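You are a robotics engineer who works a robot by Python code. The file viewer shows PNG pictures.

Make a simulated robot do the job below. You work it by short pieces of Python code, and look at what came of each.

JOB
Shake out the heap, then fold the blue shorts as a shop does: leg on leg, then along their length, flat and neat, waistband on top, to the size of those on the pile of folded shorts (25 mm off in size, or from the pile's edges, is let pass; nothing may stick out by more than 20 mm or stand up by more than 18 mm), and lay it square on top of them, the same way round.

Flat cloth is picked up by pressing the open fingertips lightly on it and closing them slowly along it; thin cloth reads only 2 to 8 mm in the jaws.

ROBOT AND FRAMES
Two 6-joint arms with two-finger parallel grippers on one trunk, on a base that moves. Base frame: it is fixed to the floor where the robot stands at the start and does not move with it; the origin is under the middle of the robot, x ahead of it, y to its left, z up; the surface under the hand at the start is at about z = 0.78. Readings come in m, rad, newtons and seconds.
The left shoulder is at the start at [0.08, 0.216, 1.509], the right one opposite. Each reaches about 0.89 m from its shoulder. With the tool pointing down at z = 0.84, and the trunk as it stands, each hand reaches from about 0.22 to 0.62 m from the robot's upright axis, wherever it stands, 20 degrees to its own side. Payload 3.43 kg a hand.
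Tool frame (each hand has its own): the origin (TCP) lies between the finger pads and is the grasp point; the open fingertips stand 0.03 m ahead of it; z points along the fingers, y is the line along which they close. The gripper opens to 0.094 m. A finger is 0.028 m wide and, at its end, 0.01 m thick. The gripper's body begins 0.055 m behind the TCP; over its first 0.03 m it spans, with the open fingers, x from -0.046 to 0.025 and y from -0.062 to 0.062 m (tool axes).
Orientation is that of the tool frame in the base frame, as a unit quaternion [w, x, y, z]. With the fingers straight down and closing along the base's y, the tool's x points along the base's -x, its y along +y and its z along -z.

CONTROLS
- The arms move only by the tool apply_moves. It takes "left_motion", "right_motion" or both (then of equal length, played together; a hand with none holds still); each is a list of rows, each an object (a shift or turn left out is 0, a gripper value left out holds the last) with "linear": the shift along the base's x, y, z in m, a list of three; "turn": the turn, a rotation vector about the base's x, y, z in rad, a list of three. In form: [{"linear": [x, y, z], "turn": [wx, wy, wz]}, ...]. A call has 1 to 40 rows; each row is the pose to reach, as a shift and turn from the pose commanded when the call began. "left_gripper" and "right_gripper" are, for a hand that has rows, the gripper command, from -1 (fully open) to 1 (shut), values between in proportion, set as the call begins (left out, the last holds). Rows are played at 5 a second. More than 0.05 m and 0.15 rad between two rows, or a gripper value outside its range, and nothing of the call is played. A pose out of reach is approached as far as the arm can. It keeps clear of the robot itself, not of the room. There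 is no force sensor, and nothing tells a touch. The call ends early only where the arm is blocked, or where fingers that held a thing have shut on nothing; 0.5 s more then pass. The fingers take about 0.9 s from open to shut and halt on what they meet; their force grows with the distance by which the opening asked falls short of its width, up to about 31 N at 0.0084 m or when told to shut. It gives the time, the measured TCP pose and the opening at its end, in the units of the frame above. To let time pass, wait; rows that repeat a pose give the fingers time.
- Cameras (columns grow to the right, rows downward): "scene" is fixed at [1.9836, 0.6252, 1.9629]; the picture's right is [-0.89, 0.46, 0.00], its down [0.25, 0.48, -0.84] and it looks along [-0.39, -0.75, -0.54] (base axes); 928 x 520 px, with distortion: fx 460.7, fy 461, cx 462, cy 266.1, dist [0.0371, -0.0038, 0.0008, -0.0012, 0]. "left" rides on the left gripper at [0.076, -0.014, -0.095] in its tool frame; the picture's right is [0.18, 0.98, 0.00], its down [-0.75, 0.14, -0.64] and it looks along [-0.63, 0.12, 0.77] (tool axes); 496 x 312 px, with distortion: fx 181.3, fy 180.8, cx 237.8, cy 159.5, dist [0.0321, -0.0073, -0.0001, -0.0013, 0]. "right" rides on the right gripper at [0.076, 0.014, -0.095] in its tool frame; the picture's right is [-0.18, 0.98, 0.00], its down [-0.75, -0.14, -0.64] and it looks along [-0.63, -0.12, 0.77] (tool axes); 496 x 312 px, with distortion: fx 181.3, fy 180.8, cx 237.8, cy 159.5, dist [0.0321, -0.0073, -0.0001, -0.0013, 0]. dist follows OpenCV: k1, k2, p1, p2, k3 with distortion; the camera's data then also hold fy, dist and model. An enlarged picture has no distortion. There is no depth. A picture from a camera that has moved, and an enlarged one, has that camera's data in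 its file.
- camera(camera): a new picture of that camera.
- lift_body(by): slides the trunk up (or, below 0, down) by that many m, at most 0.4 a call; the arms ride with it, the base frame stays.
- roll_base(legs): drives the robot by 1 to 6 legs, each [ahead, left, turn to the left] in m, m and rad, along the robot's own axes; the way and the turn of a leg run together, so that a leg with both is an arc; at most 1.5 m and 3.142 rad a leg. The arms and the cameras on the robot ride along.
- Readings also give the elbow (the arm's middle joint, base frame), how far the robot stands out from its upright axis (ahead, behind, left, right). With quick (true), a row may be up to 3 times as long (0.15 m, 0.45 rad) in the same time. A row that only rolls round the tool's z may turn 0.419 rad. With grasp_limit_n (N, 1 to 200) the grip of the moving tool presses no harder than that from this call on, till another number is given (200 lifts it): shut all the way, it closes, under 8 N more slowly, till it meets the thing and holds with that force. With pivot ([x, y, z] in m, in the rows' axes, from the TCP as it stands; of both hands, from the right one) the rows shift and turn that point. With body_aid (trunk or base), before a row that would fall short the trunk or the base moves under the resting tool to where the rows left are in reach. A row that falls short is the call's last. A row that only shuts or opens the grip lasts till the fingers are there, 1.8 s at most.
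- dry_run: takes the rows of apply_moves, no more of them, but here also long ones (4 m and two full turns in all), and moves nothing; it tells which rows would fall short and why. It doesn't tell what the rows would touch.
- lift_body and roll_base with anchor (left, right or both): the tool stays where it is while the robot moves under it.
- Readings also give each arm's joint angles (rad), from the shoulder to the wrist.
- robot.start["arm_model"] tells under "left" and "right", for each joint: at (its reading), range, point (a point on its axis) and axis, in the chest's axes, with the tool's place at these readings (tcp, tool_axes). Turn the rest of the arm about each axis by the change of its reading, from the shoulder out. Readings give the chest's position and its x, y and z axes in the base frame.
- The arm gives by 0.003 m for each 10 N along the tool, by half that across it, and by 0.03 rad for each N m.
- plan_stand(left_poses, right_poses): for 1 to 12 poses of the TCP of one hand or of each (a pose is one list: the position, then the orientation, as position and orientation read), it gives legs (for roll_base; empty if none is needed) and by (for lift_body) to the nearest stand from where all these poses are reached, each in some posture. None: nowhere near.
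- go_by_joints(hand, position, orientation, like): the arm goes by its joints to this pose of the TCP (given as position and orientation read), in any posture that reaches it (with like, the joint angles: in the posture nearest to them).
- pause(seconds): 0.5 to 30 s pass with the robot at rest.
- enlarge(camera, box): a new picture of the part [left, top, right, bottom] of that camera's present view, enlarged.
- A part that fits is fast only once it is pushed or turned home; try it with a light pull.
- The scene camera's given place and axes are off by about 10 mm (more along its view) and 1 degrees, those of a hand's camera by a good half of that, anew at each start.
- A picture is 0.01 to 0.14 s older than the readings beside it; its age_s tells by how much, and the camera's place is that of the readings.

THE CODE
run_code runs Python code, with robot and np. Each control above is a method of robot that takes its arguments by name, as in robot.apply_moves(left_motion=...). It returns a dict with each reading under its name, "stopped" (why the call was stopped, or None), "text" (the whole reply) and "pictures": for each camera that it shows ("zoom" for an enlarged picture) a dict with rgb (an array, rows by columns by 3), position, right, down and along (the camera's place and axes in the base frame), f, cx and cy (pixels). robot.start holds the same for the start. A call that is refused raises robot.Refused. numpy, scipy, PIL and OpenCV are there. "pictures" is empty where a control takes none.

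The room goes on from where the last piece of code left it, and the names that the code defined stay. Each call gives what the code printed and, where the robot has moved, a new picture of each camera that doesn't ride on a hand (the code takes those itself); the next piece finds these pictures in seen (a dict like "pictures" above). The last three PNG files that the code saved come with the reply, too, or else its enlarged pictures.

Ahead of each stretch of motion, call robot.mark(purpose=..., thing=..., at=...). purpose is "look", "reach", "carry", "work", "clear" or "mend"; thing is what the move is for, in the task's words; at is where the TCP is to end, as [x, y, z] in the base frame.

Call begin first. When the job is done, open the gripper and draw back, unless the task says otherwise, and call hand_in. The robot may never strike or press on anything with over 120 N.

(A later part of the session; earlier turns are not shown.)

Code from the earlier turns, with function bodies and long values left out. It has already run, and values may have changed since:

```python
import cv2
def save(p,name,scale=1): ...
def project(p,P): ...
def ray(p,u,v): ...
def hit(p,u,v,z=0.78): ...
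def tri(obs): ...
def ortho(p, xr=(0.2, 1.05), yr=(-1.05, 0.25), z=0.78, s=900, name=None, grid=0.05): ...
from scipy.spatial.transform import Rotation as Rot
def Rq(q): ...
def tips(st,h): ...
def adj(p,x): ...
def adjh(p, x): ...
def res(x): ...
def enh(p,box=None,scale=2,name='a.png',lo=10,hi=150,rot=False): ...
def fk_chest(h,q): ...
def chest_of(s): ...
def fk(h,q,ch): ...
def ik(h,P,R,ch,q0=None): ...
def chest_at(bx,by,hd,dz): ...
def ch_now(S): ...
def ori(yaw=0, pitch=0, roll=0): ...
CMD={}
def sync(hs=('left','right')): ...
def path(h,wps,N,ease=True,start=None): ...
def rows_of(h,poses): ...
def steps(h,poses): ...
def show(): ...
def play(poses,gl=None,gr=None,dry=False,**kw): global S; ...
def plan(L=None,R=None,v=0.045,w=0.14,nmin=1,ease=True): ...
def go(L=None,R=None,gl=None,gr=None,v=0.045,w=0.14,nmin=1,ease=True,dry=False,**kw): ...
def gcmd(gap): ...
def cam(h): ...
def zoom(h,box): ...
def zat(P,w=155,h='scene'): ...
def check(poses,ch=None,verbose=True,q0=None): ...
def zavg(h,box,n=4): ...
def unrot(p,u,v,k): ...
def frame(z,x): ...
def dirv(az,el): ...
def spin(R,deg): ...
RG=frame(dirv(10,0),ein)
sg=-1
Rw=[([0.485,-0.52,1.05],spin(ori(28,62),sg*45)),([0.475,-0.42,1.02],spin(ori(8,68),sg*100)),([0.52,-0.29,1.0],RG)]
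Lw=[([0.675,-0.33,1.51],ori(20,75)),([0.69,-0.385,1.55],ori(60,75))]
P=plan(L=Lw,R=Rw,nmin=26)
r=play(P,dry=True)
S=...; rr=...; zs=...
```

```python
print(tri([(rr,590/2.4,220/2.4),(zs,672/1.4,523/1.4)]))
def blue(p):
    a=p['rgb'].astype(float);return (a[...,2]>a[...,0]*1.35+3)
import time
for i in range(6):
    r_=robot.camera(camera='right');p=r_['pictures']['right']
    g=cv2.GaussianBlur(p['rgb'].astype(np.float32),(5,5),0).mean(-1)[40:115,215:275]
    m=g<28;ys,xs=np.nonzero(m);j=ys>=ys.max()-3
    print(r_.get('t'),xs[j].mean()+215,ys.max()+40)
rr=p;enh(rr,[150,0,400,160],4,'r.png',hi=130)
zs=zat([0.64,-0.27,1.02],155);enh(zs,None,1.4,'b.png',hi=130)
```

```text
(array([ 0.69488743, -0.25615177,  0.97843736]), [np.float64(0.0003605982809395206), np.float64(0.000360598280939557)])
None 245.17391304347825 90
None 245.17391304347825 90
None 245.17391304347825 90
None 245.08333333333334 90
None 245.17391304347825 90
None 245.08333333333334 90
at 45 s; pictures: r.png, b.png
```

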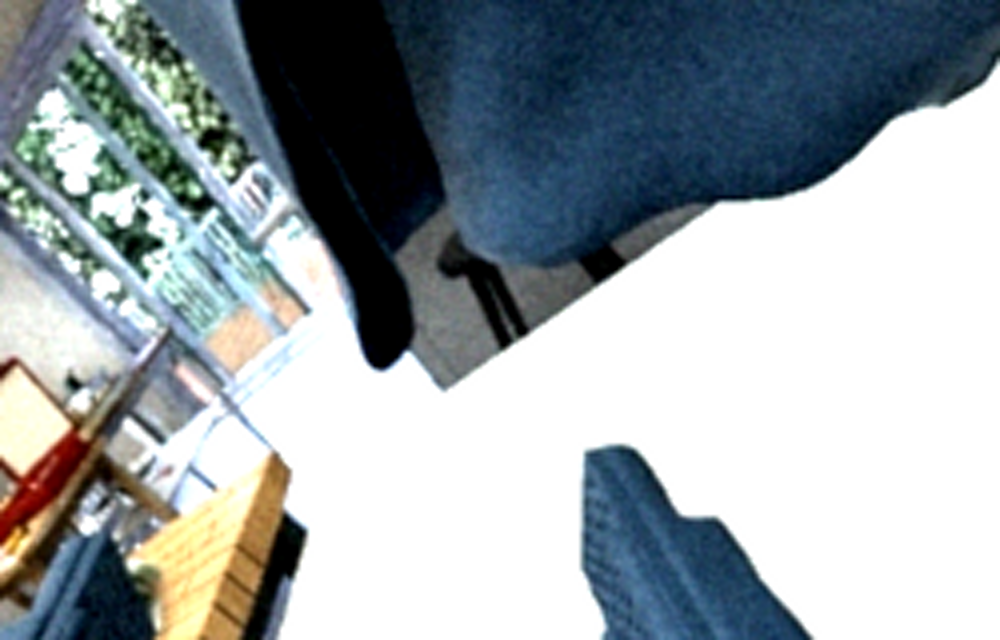

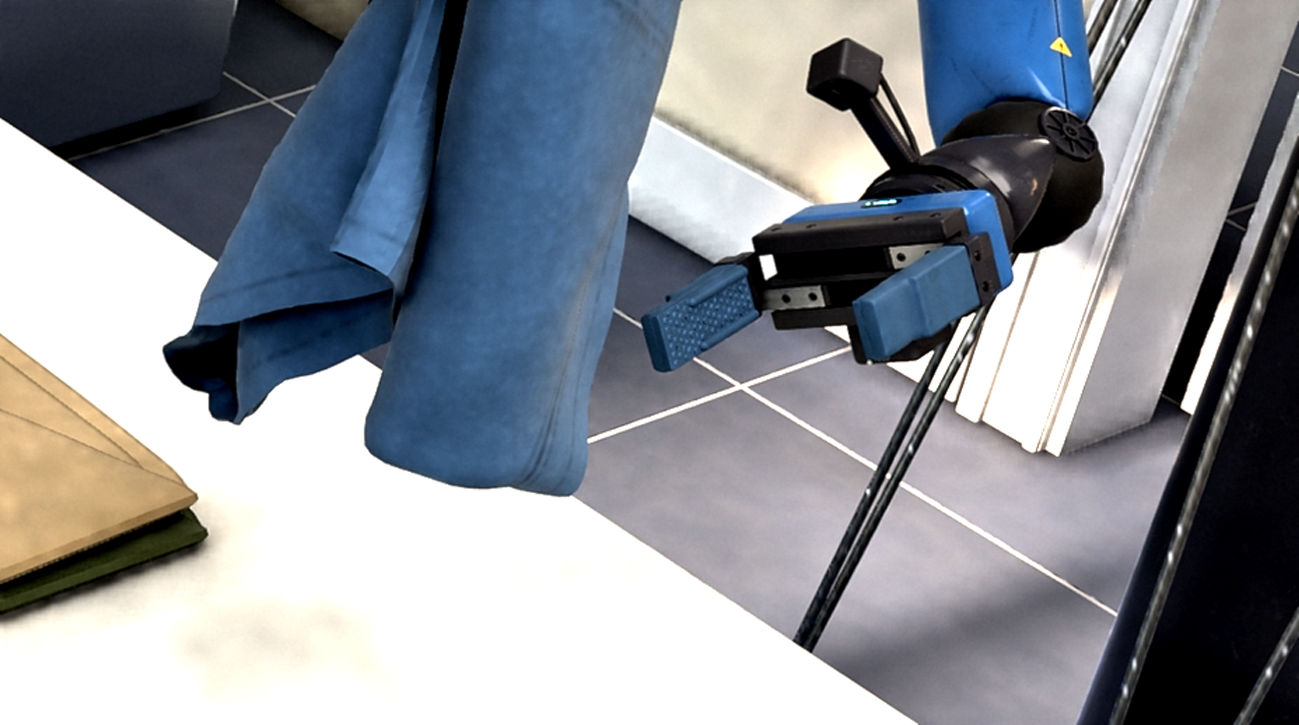

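```python
A,_=tri([(rr,150+380/4,368/4),(zs,573/1.4,495/1.4)]);print(A,_)
n1=np.cross(ray(rr,150+380/4,365/4),ray(rr,150+275/4,70/4));n2=np.cross(ray(zs,578/1.4,490/1.4),ray(zs,622/1.4,260/1.4))
ein=np.cross(n1,n2);ein/=np.linalg.norm(ein);ein*=np.sign(ein[2]);print(ein, RG.T@ein)
RG2=frame(dirv(8,8),ein+np.array([0,0,0.0]));print(RG2)
T=A+RG2@np.array([0.020,0,0.0])
P=plan(R=[(T-RG2[:,2]*0.06,RG2),(T,RG2)],v=0.03);check(P)
robot.mark(purpose='reach',thing='blue shorts, waist corner',at=[float(a) for a in T])
play(P,gr=gcmd(0.065))
rr=cam('right');enh(rr,[100,0,400,220],4,'r.png',hi=130)
zs=zat([0.66,-0.27,1.02],155);enh(zs,None,1.4,'b.png',hi=130)
```

```text
[ 0.69567299 -0.25542206  0.9788785 ] [np.float64(0.0004994015297737028), np.float64(0.0004994015297733362)]
[-0.47450303 -0.41691808  0.77525879] [ 0.83496092 -0.10758032 -0.53969133]
[[-0.07436448  0.18119896  0.98063085]
 [-0.39537217 -0.90812271  0.13781868]
 [ 0.91550575 -0.37746533  0.1391731 ]]
right N 8 err 0.0000 margin 0.28 dq 0.18 qmin [-0.76 -0.09  0.    0.41 -2.58 -0.88 -0.54] qmax [-0.56  0.51  0.    1.36 -2.01 -0.67 -0.05] elbow zmin 1.12
left [0.6885, -0.3853, 1.5478] err [-0.0015 -0.0003 -0.0022] 0.016 gap 0.004 q [-0.78, 1.417, 0.0, 0.696, -1.454, -1.909, 1.08] el [0.379, -0.351, 1.47]
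right [0.6949, -0.2634, 0.997] err [ 0.0007 -0.0001 -0.0002] 0.002 gap 0.0651 q [-0.56, 0.532, 0.0, 0.367, -2.597, -0.906, -0.031] el [0.303, -0.412, 1.195]
t 47.4 stopped None base [0.0393, -0.3118, 0.003] chest z 1.4888
at 48 s; pictures: scene, r.png, b.png
```

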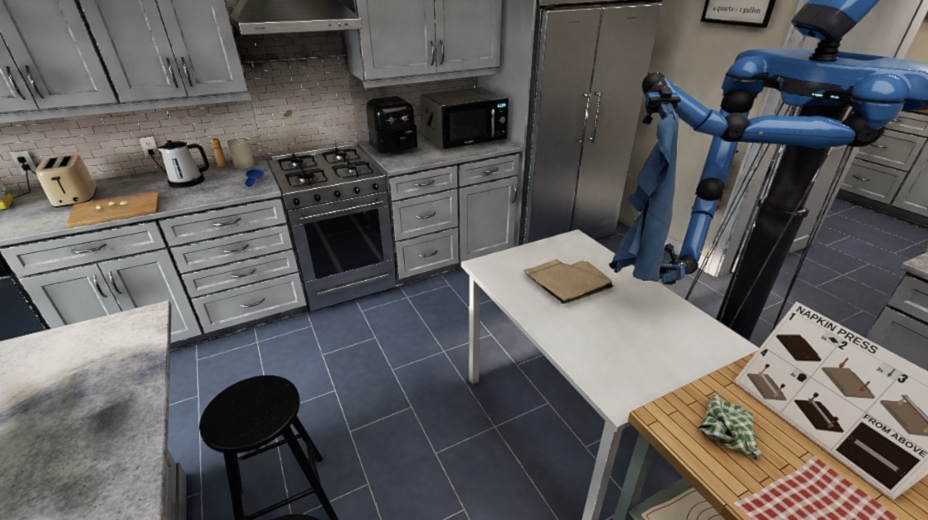

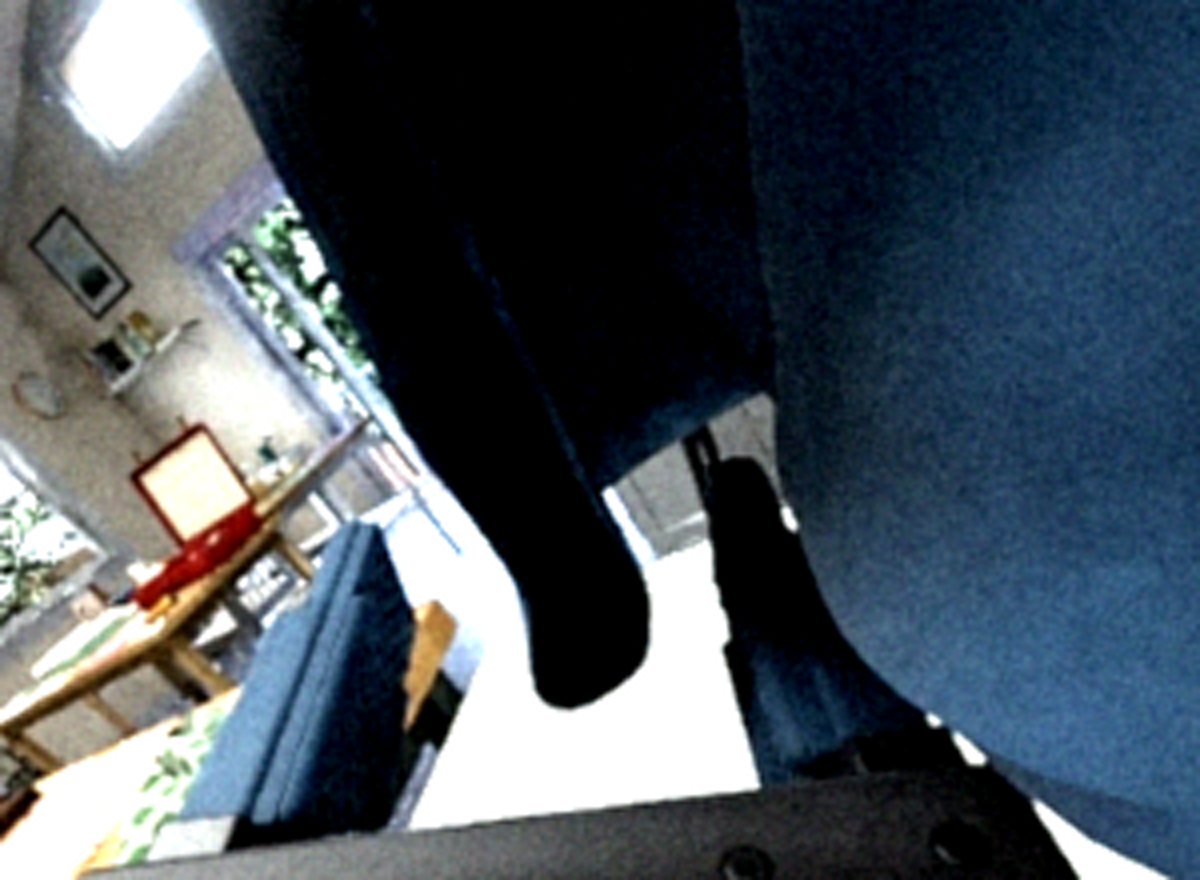

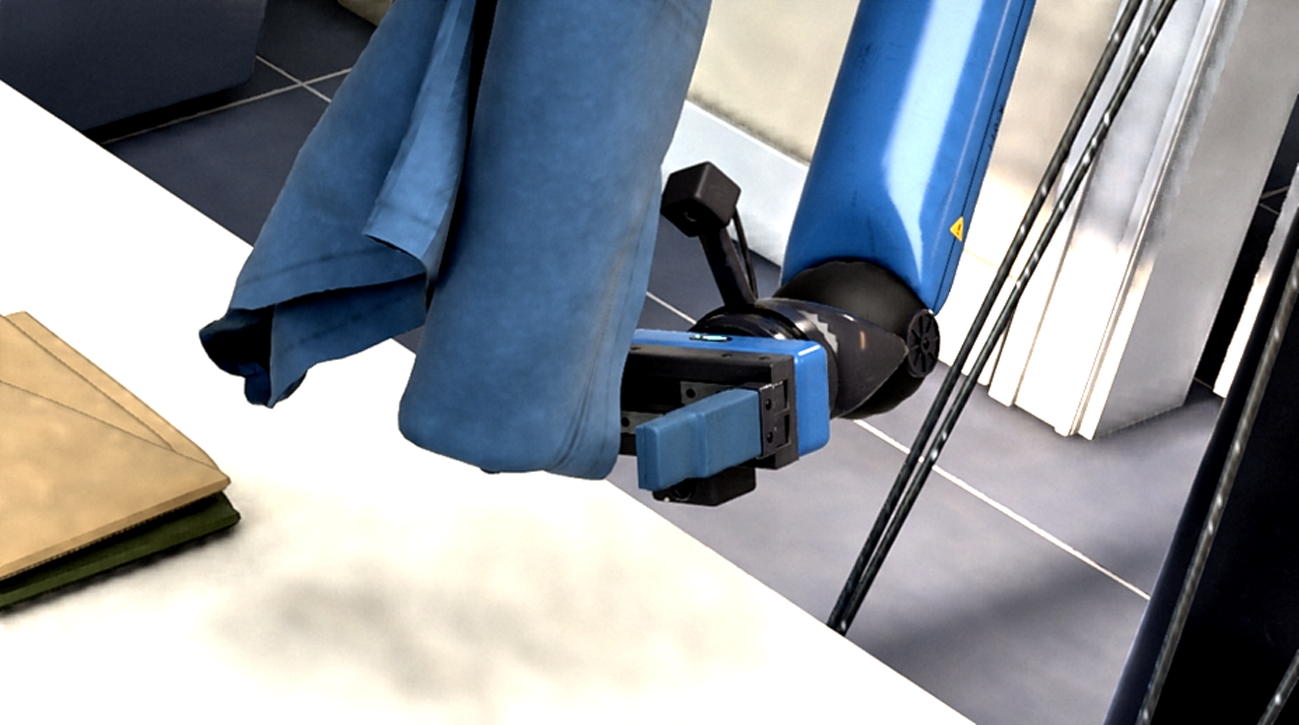

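```python
A,_=tri([(rr,100+565/4,708/4),(zs,606/1.4,478/1.4)]);print(A,_,Rq(S['right_orientation']).T@(A-np.array(S['right_position'])))
go(R=[(CMD['right'][0],None)],gr=1,nmin=1)
rr=cam('right');enh(rr,[100,0,400,220],4,'r.png',hi=130)
zs=zat([0.66,-0.27,1.02],155);enh(zs,None,1.4,'b.png',hi=130)
```

```text
[ 0.69667439 -0.25526363  0.97987492] [np.float64(5.445924431608773e-05), np.float64(5.445924431636388e-05)] [-0.01902769 -0.00060952  0.00043897]
left [0.6886, -0.3851, 1.5478] err [-0.0014 -0.0001 -0.0022] 0.016 gap 0.004 q [-0.78, 1.417, 0.0, 0.696, -1.454, -1.909, 1.08] el [0.379, -0.351, 1.47]
right [0.6943, -0.2637, 0.9971] err [ 0.0001 -0.0004 -0.0001] 0.002 gap 0.0071 q [-0.562, 0.511, 0.0, 0.41, -2.583, -0.883, -0.049] el [0.298, -0.415, 1.191]
t 50.4 stopped None base [0.0393, -0.3118, 0.003] chest z 1.4887
at 51 s; pictures: scene, r.png, b.png
```

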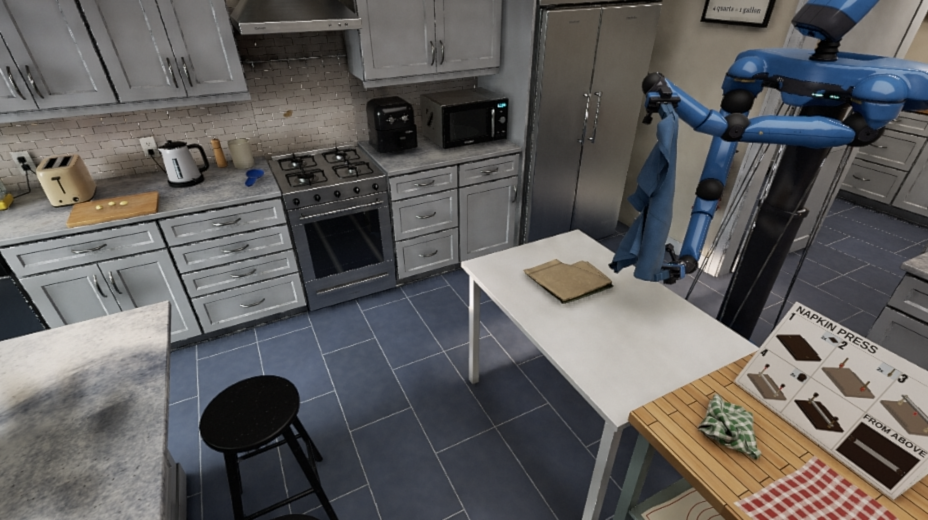

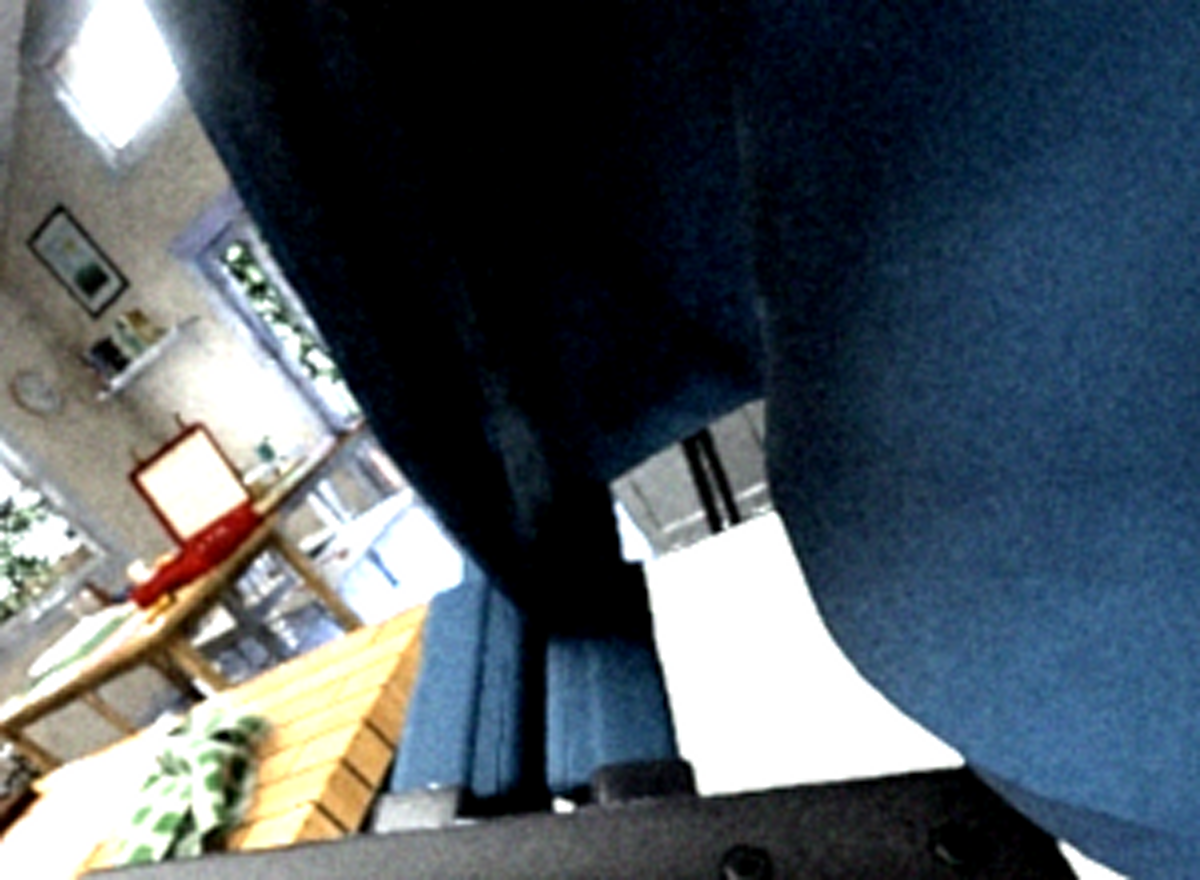

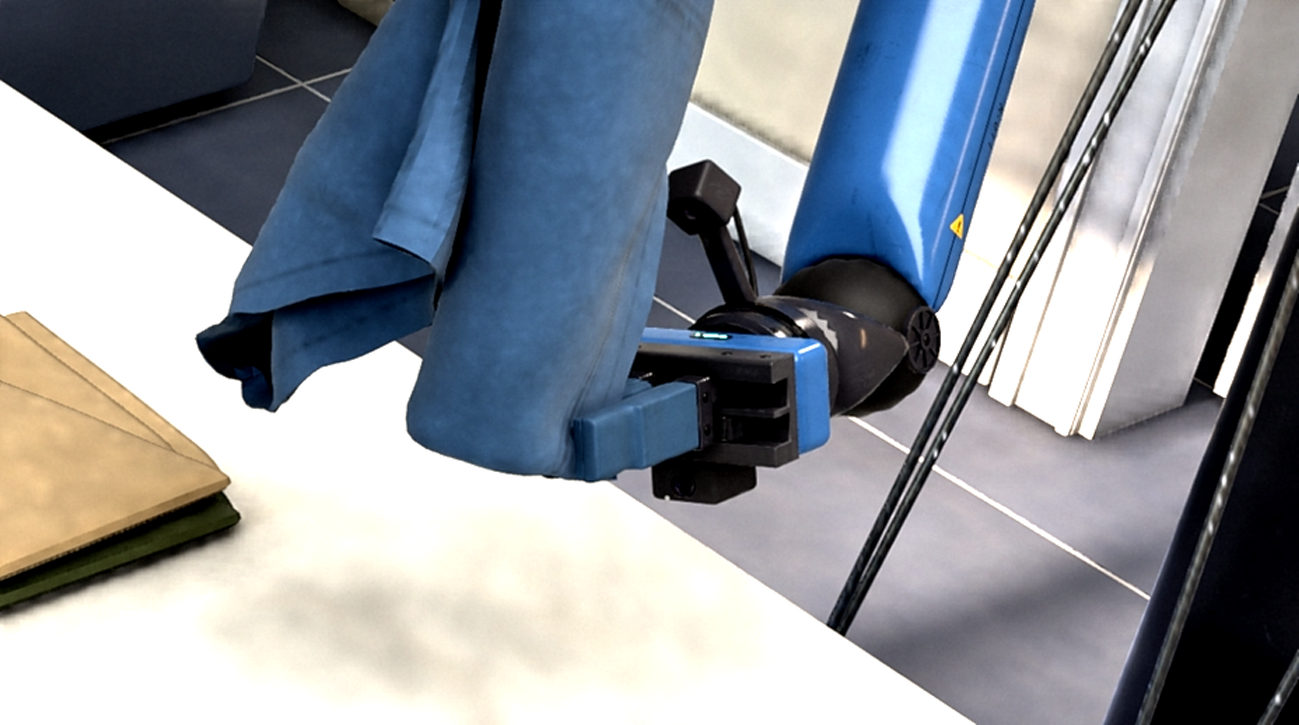

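```python
Rw=[([0.68,-0.37,1.12],frame(dirv(-5,-10),[0,0.15,1]),1),([0.66,-0.46,1.34],frame(dirv(-5,-28),[0,1,0.9]),2),([0.67,-0.45,1.53],frame(dirv(0,-30),[0,1,0]),3)]
Lw=[([0.74,-0.19,1.47],ori(15,75),1),([0.72,-0.11,1.30],ori(-25,75),2),([0.68,-0.17,1.17],ori(-55,80),3)]
P=plan(L=Lw,R=Rw,nmin=22);o=check(P)
print('hand dist',np.round([np.linalg.norm(a[0]+a[1][:,2]*0.03-b[0]-b[1][:,2]*0.03) for a,b in zip(P['left'],P['right'])],2))
print('elbow dist',np.min(np.linalg.norm(o['left'][1]-o['right'][1],axis=1)))
r=play(P,dry=True)
if 'every row' in r['text']:
    robot.mark(purpose='work',thing='blue shorts: hang from the waist corner',at=[0.67,-0.45,1.53])
    play(P)
    zs=zat([0.68,-0.32,1.25],380);enh(zs,None,1.4,'b.png',hi=150)
    l=cam('left');enh(l,None,2.4,'l.png',hi=150,rot=True)
```

```text
left N 23 err 0.0000 margin 0.15 dq 0.21 qmin [-0.75  0.29  0.    0.85 -1.45 -1.86 -1.2 ] qmax [ 0.23  1.35  0.    2.04  1.27 -1.13  0.98] elbow zmin 1.15
right N 23 err 0.2491 margin 0.00 dq 2.09 qmin [-0.55  0.11  0.    0.64 -2.86 -0.98 -3.  ] qmax [-0.01  0.97  0.    2.1  -0.63  2.01 -0.2 ] elbow zmin 1.13
hand dist [0.54 0.52 0.51 0.49 0.47 0.45 0.43 0.41 0.39 0.36 0.35 0.34 0.34 0.34
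 0.35 0.35 0.36 0.38 0.39 0.4  0.41 0.42 0.43]
elbow dist 0.30892061302611845
right hand would fall short: row 11, 12, 13, 14, 15, 16, 17, 18, 19, 20, 21, 22, 23 (row 11: joint 6 at its end (1 is at the shoulder); short by 0.025 m and 0.087 rad; the last pose is in reach with the trunk moved by -0.35 m; with body_aid the robot looks for a place from which the rows are in reach)
at 51 s; pictures: scene
```

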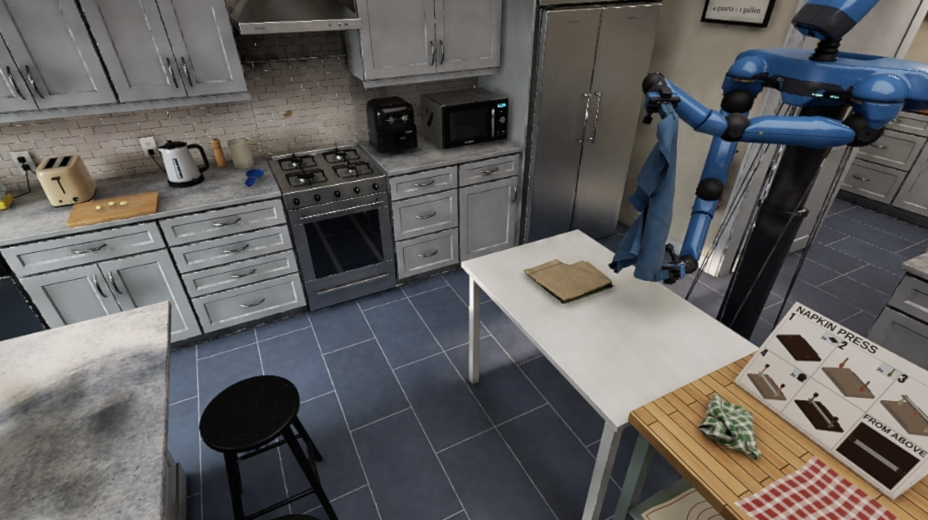

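```python
Rw=[([0.68,-0.37,1.12],frame(dirv(-8,-8),[0,-0.7,1]),1),([0.66,-0.46,1.34],frame(dirv(-8,-25),[0,-1,0.6]),2),([0.68,-0.44,1.53],frame(dirv(0,-28),[0,-1,0]),3)]
Lw=[([0.74,-0.19,1.47],ori(15,75),1),([0.73,-0.13,1.30],ori(-25,75),2),([0.70,-0.19,1.17],ori(-55,80),3)]
P=plan(L=Lw,R=Rw,nmin=22);o=check(P)
print('hand dist',np.round([np.linalg.norm(a[0]+a[1][:,2]*0.03-b[0]-b[1][:,2]*0.03) for a,b in zip(P['left'],P['right'])],2))
print('elbow dist',np.min(np.linalg.norm(o['left'][1]-o['right'][1],axis=1)))
r=play(P,dry=True)
if 'every row' in r['text']:
    robot.mark(purpose='work',thing='blue shorts: hang from the waist corner',at=[0.68,-0.44,1.53])
    play(P)
    zs=zat([0.68,-0.32,1.25],380);enh(zs,None,1.4,'b.png',hi=150)
    l=cam('left');enh(l,None,2.4,'l.png',hi=150,rot=True)
```

```text
left N 22 err 0.0000 margin 0.15 dq 0.21 qmin [-0.75  0.33  0.    0.87 -1.45 -1.86 -1.2 ] qmax [ 0.18  1.34  0.    2.03  1.26 -1.09  0.97] elbow zmin 1.16
right N 22 err 0.0000 margin 0.04 dq 0.25 qmin [-0.55  0.12  0.    0.62 -2.49 -1.96 -1.93] qmax [-0.22  0.97  0.    2.23 -0.22 -0.56 -0.14] elbow zmin 1.13
hand dist [0.54 0.52 0.5  0.48 0.46 0.44 0.42 0.4  0.38 0.35 0.33 0.33 0.33 0.33
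 0.34 0.35 0.36 0.37 0.38 0.4  0.41 0.42]
elbow dist 0.30133154443206944
every row is in reach
left [0.6983, -0.1908, 1.1674] err [-0.0017 -0.0008 -0.0026] 0.011 gap 0.0037 q [0.148, 0.33, 0.0, 1.501, 1.262, -1.192, -1.216] el [0.27, -0.073, 1.158]
right [0.6804, -0.4394, 1.5296] err [ 0.0004  0.0006 -0.0004] 0.006 gap 0.0071 q [-0.227, 0.969, 0.0, 2.073, -0.225, -1.962, -1.55] el [0.432, -0.454, 1.314]
t 56.0 stopped None base [0.0393, -0.3119, 0.003] chest z 1.4887
at 58 s; pictures: scene, b.png, l.png
```

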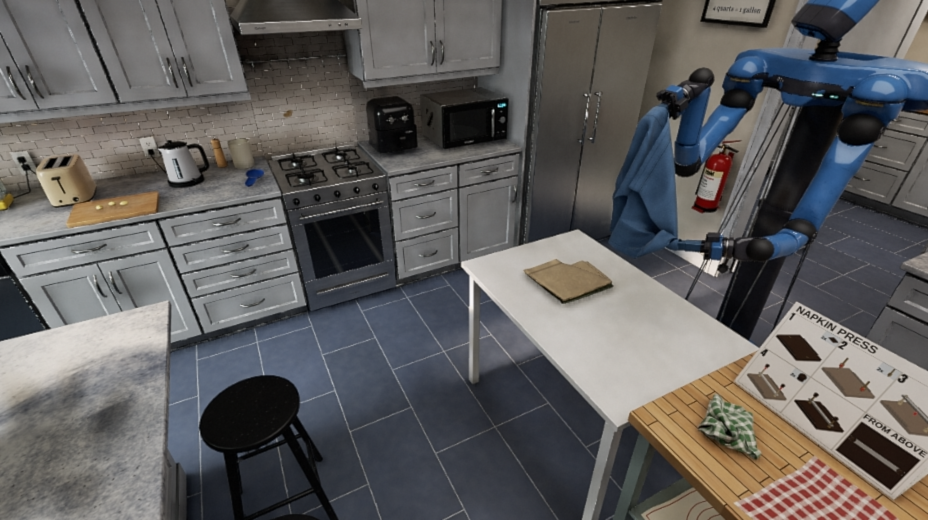

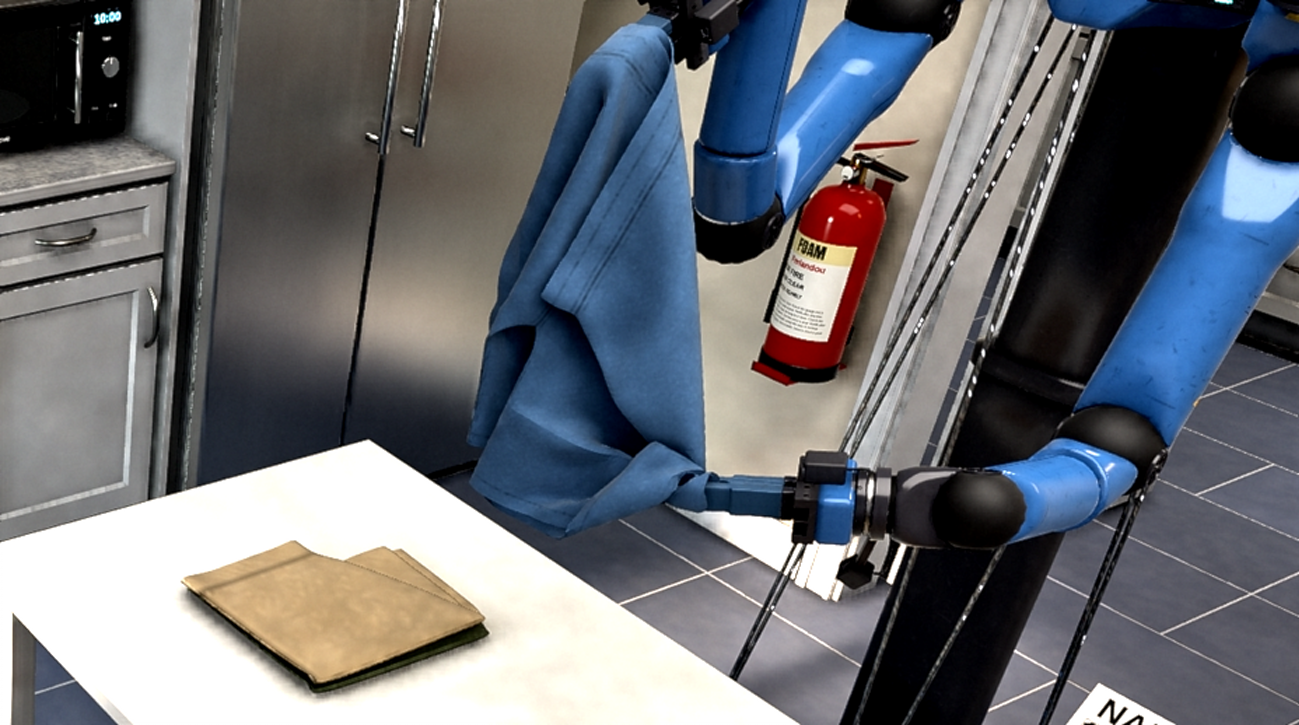

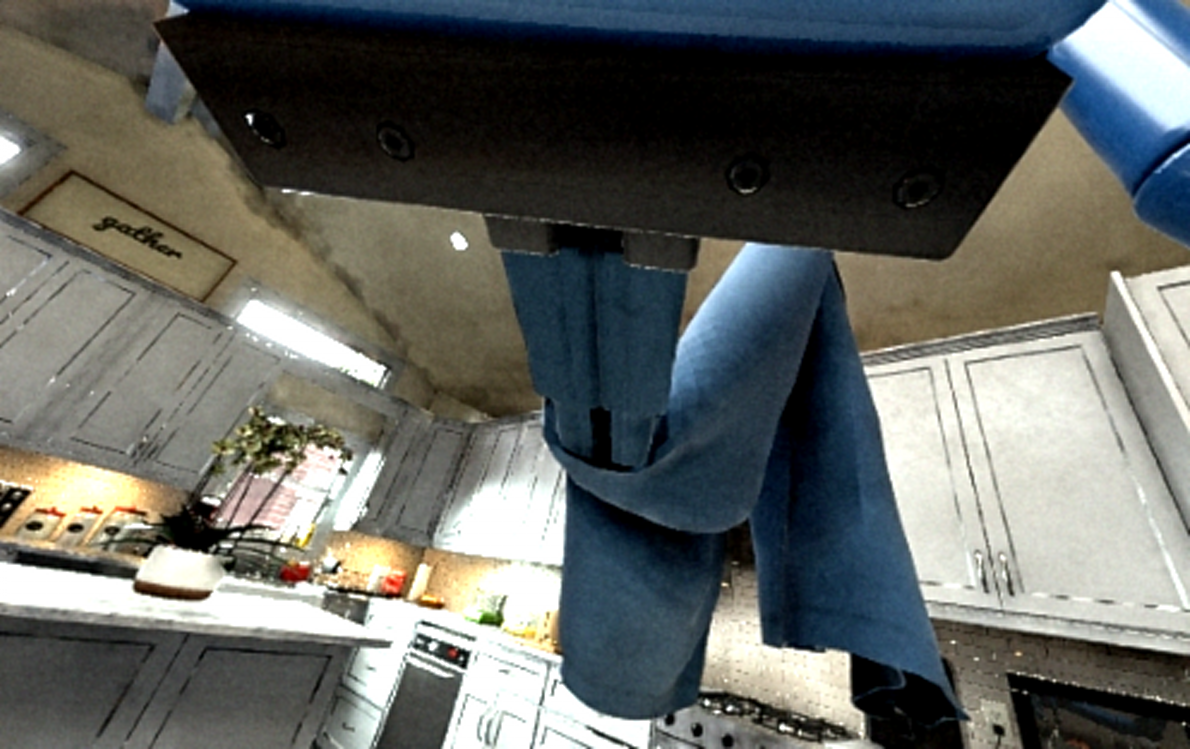

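```python
robot.mark(purpose='clear',thing='blue shorts, side seam',at=[0.66,-0.16,1.19])
p0,R0=CMD['left']
play({'left':[(p0,R0)]*2+path('left',[([0.655,-0.155,1.19],ori(-55,75))],4)},gl=-1)
S=robot.pause(seconds=2.5);show()
zs=zat([0.68,-0.42,1.2],400);enh(zs,None,1.4,'b.png',hi=150)
l=cam('left');enh(l,None,2.4,'l.png',hi=150,rot=True)
```

```text
left [0.6529, -0.1551, 1.1873] err [-0.0021 -0.0001 -0.0027] 0.012 gap 0.0936 q [0.239, 0.257, 0.0, 1.726, 1.178, -1.361, -1.073] el [0.243, -0.065, 1.148]
right [0.6799, -0.44, 1.5295] err [-0.0001  0.     -0.0005] 0.007 gap 0.0071 q [-0.227, 0.967, 0.0, 2.075, -0.225, -1.962, -1.55] el [0.432, -0.454, 1.314]
t 61.0 stopped None base [0.0393, -0.3118, 0.001] chest z 1.4887
left [0.6532, -0.1552, 1.1871] err [-0.0018 -0.0002 -0.0029] 0.012 gap 0.0936 q [0.239, 0.257, 0.0, 1.724, 1.18, -1.361, -1.075] el [0.244, -0.065, 1.148]
right [0.6802, -0.4399, 1.5294] err [ 0.0002  0.0001 -0.0006] 0.005 gap 0.0071 q [-0.227, 0.967, 0.0, 2.075, -0.225, -1.962, -1.548] el [0.432, -0.454, 1.314]
t 63.8 stopped None base [0.0393, -0.3118, 0.003] chest z 1.4887
at 66 s; pictures: scene, b.png, l.png
```

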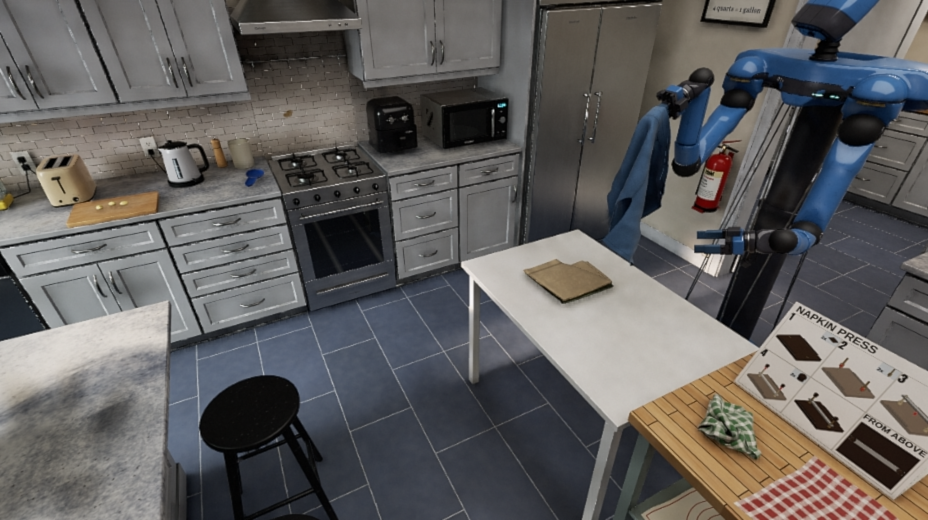

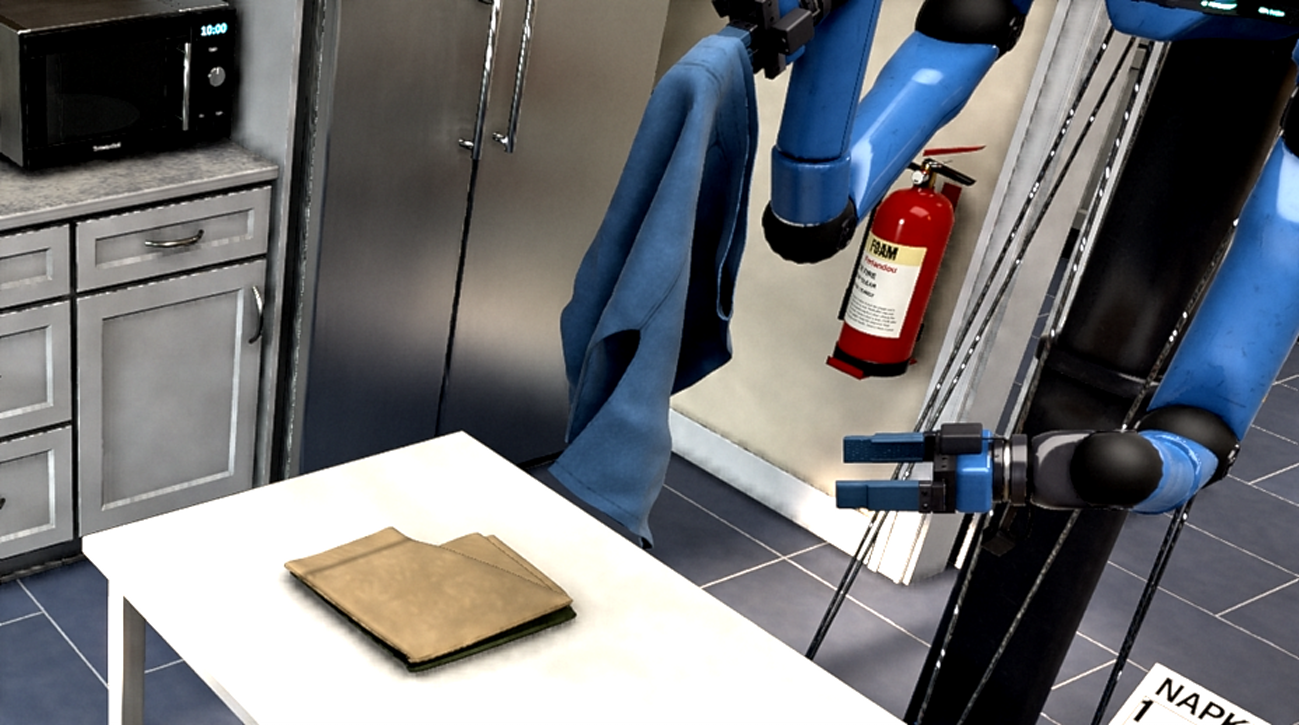

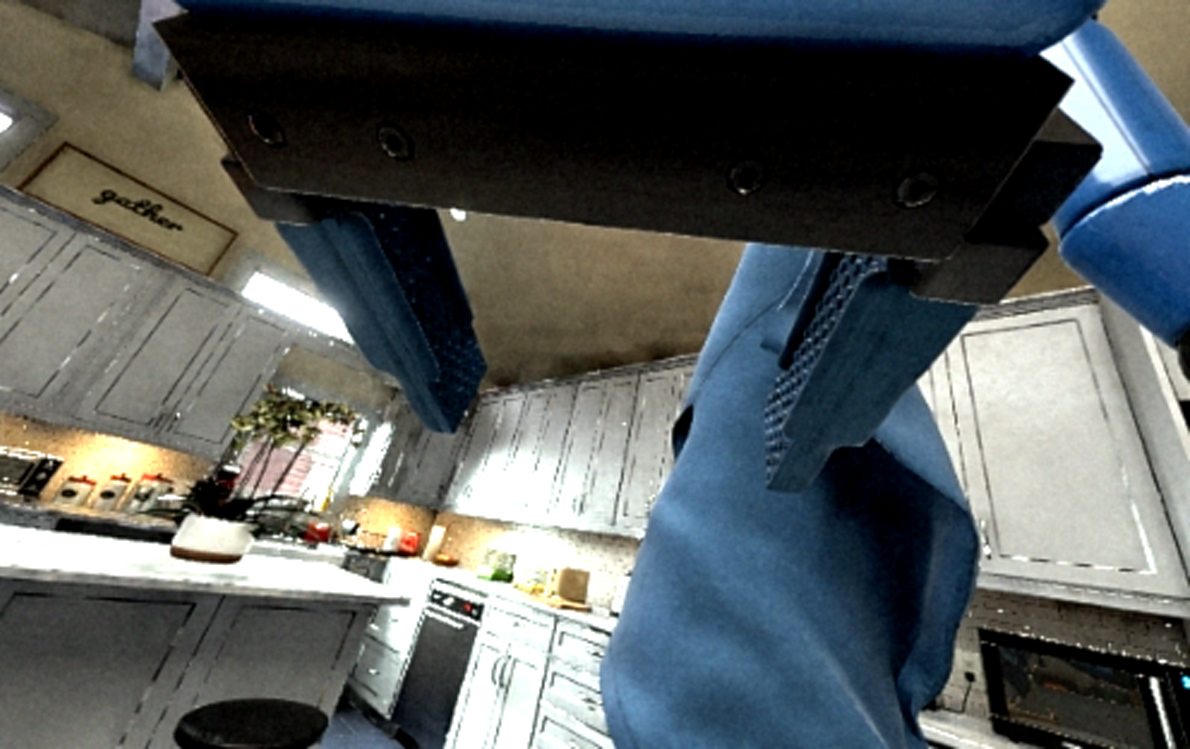

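```python
zs=zoom('scene',[570,110,790,233]);enh(zs,None,1.4,'a.png',hi=130)
zl=zavg('left',[90,50,260,230],2);enh(zl,None,2.4,'b.png',lo=0,hi=140,rot=True)
zs2=zoom('scene',[570,110,790,233]);print(np.abs(zs2['rgb'].astype(float)-zs['rgb']).mean())
```

```text
1.5347025751120578
at 70 s; pictures: a.png, b.png
```

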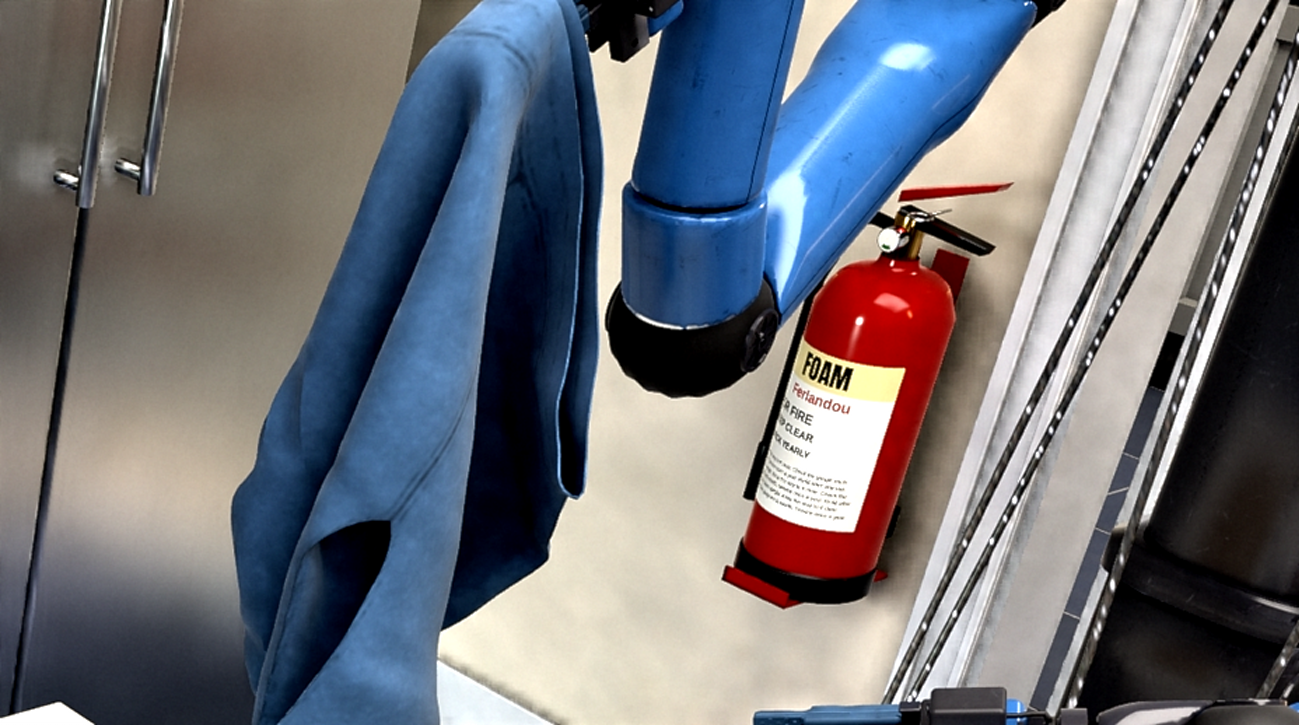

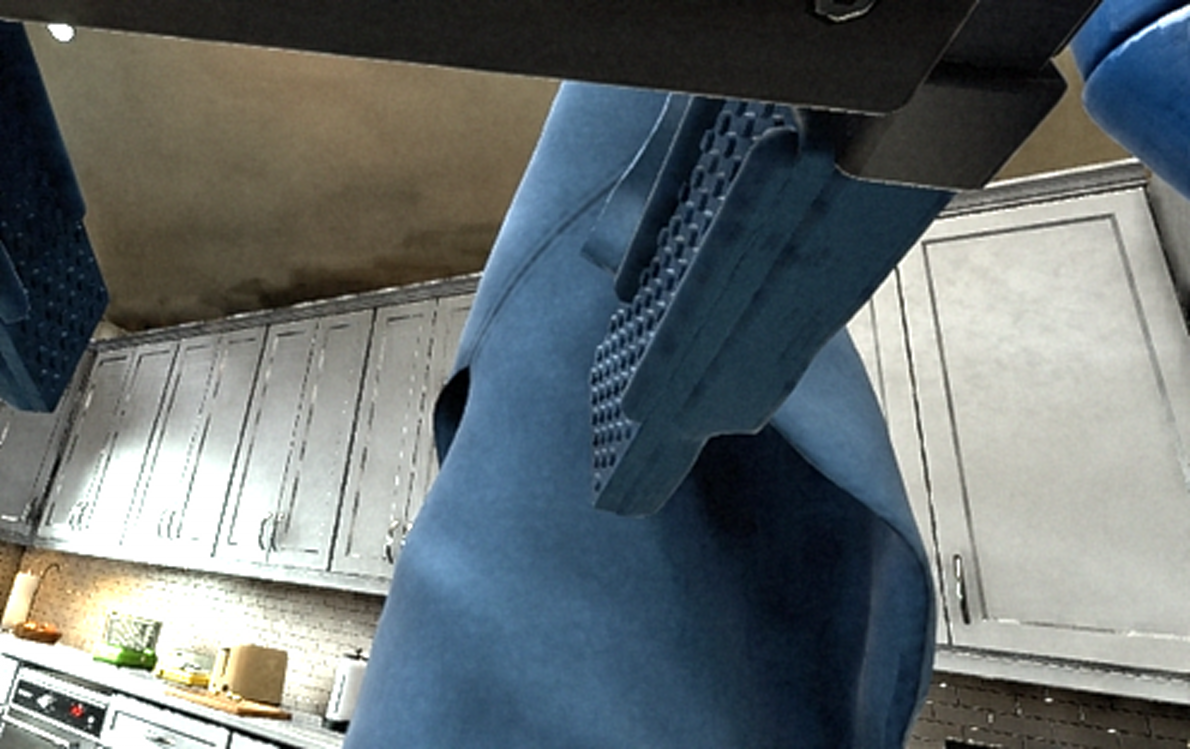

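```python
B,e=tri([(zs2,577/1.4,498/1.4),(zl,*unrot(zl,583,251,2.4))]);print(B,e)
n1=np.cross(ray(zs2,575/1.4,498/1.4),ray(zs2,556/1.4,545/1.4));n2=np.cross(ray(zl,*unrot(zl,583,251,2.4)),ray(zl,*unrot(zl,615,275,2.4)))
el=np.cross(n1,n2);el/=np.linalg.norm(el);print('e_len',el)
n1=np.cross(ray(zs2,582/1.4,495/1.4),ray(zs2,597/1.4,330/1.4));n2=np.cross(ray(zl,*unrot(zl,583,251,2.4)),ray(zl,*unrot(zl,668,100,2.4)))
ei=np.cross(n1,n2);ei/=np.linalg.norm(ei);print('e_in',ei)
print(tri([(zs2,390/1.4,520/1.4),(zl,*unrot(zl,468,366,2.4))]))
print(tri([(zs2,548/1.4,560/1.4),(zl,*unrot(zl,780,430,2.4))]))
enh(zs2,[340,200,480,420],5,'a.png',lo=0,hi=70)
```

```text
[ 0.68097926 -0.32418401  1.29360431] [np.float64(0.0009502194240382567), np.float64(0.0009502194240380548)]
e_len [0.65929872 0.51363978 0.54908958]
e_in [-0.21472016 -0.34570328  0.91344649]
(array([ 0.76182723, -0.38396876,  1.27383524]), [np.float64(0.0004879559731183686), np.float64(0.00048795597311843695)])
(array([ 0.62752314, -0.36846808,  1.22838857]), [np.float64(0.005444430940259276), np.float64(0.0054444309402595144)])
at 70 s; pictures: a.png
```

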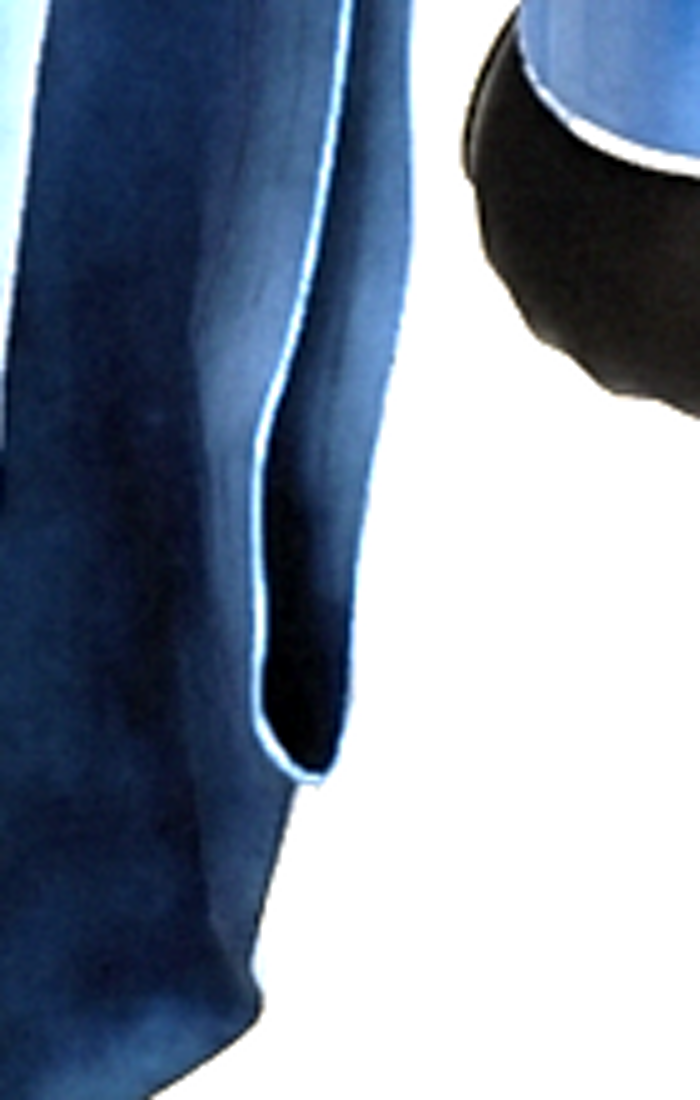

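```python
pR,RR=CMD['right'];tipR=pR+RR[:,2]*0.03
Rz=lambda d:Rot.from_euler('z',d,degrees=True).as_matrix()
RR2=Rz(55)@RR;tip2=np.array([0.72,-0.40,tipR[2]]);pR2=tip2-RR2[:,2]*0.03
B2=tip2+Rz(55)@(B-tipR);e2=-Rz(55)@el;i2=Rz(55)@ei;print(B2,e2,i2)
RL=frame(dirv(-85,-20),-i2)
pre=B2-RL[:,0]*0.02-RL[:,2]*0.125;print(pre)
P=plan(L=[(pre,RL)],R=[(pR2,RR2)],nmin=14);o=check(P)
r=play(P,dry=True)
if 'every row' in r['text']:
    robot.mark(purpose='reach',thing='blue shorts, second waist corner',at=[float(a) for a in pre])
    play(P,gl=gcmd(0.06))
    S=robot.pause(seconds=2.0)
    zs=zat([0.62,-0.31,1.33],200);enh(zs,None,1.4,'b.png',hi=130)
    l=cam('left');enh(l,None,2.4,'l.png',hi=150,rot=True)
```

```text
[ 0.61049764 -0.35446657  1.29360431] [ 0.04259086 -0.83467757 -0.54908958] [ 0.16002512 -0.37417572  0.91344649]
[ 0.60338127 -0.24398986  1.35499858]
left N 14 err 0.0000 margin 0.17 dq 0.05 qmin [ 0.09  0.27  0.    1.74  1.17 -1.84 -1.04] qmax [ 0.23  0.6   0.    1.84  1.34 -1.38 -0.61] elbow zmin 1.15
right N 14 err 0.0000 margin 0.05 dq 0.11 qmin [-0.21  0.97  0.    1.71 -0.16 -1.96 -1.9 ] qmax [ 0.09  1.06  0.    2.07  0.92 -1.86 -1.55] elbow zmin 1.31
every row is in reach
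left [0.6019, -0.2443, 1.3525] err [-0.0015 -0.0003 -0.0025] 0.011 gap 0.0595 q [0.091, 0.592, 0.0, 1.836, 1.342, -1.847, -0.623] el [0.351, -0.074, 1.209]
right [0.7057, -0.4224, 1.5297] err [ 0.0009 -0.0007 -0.0003] 0.003 gap 0.0071 q [0.093, 1.056, 0.0, 1.719, 0.923, -1.854, -1.901] el [0.453, -0.557, 1.343]
t 73.3 stopped None base [0.0393, -0.3119, 0.001] chest z 1.4887
at 76 s; pictures: scene, b.png, l.png
```

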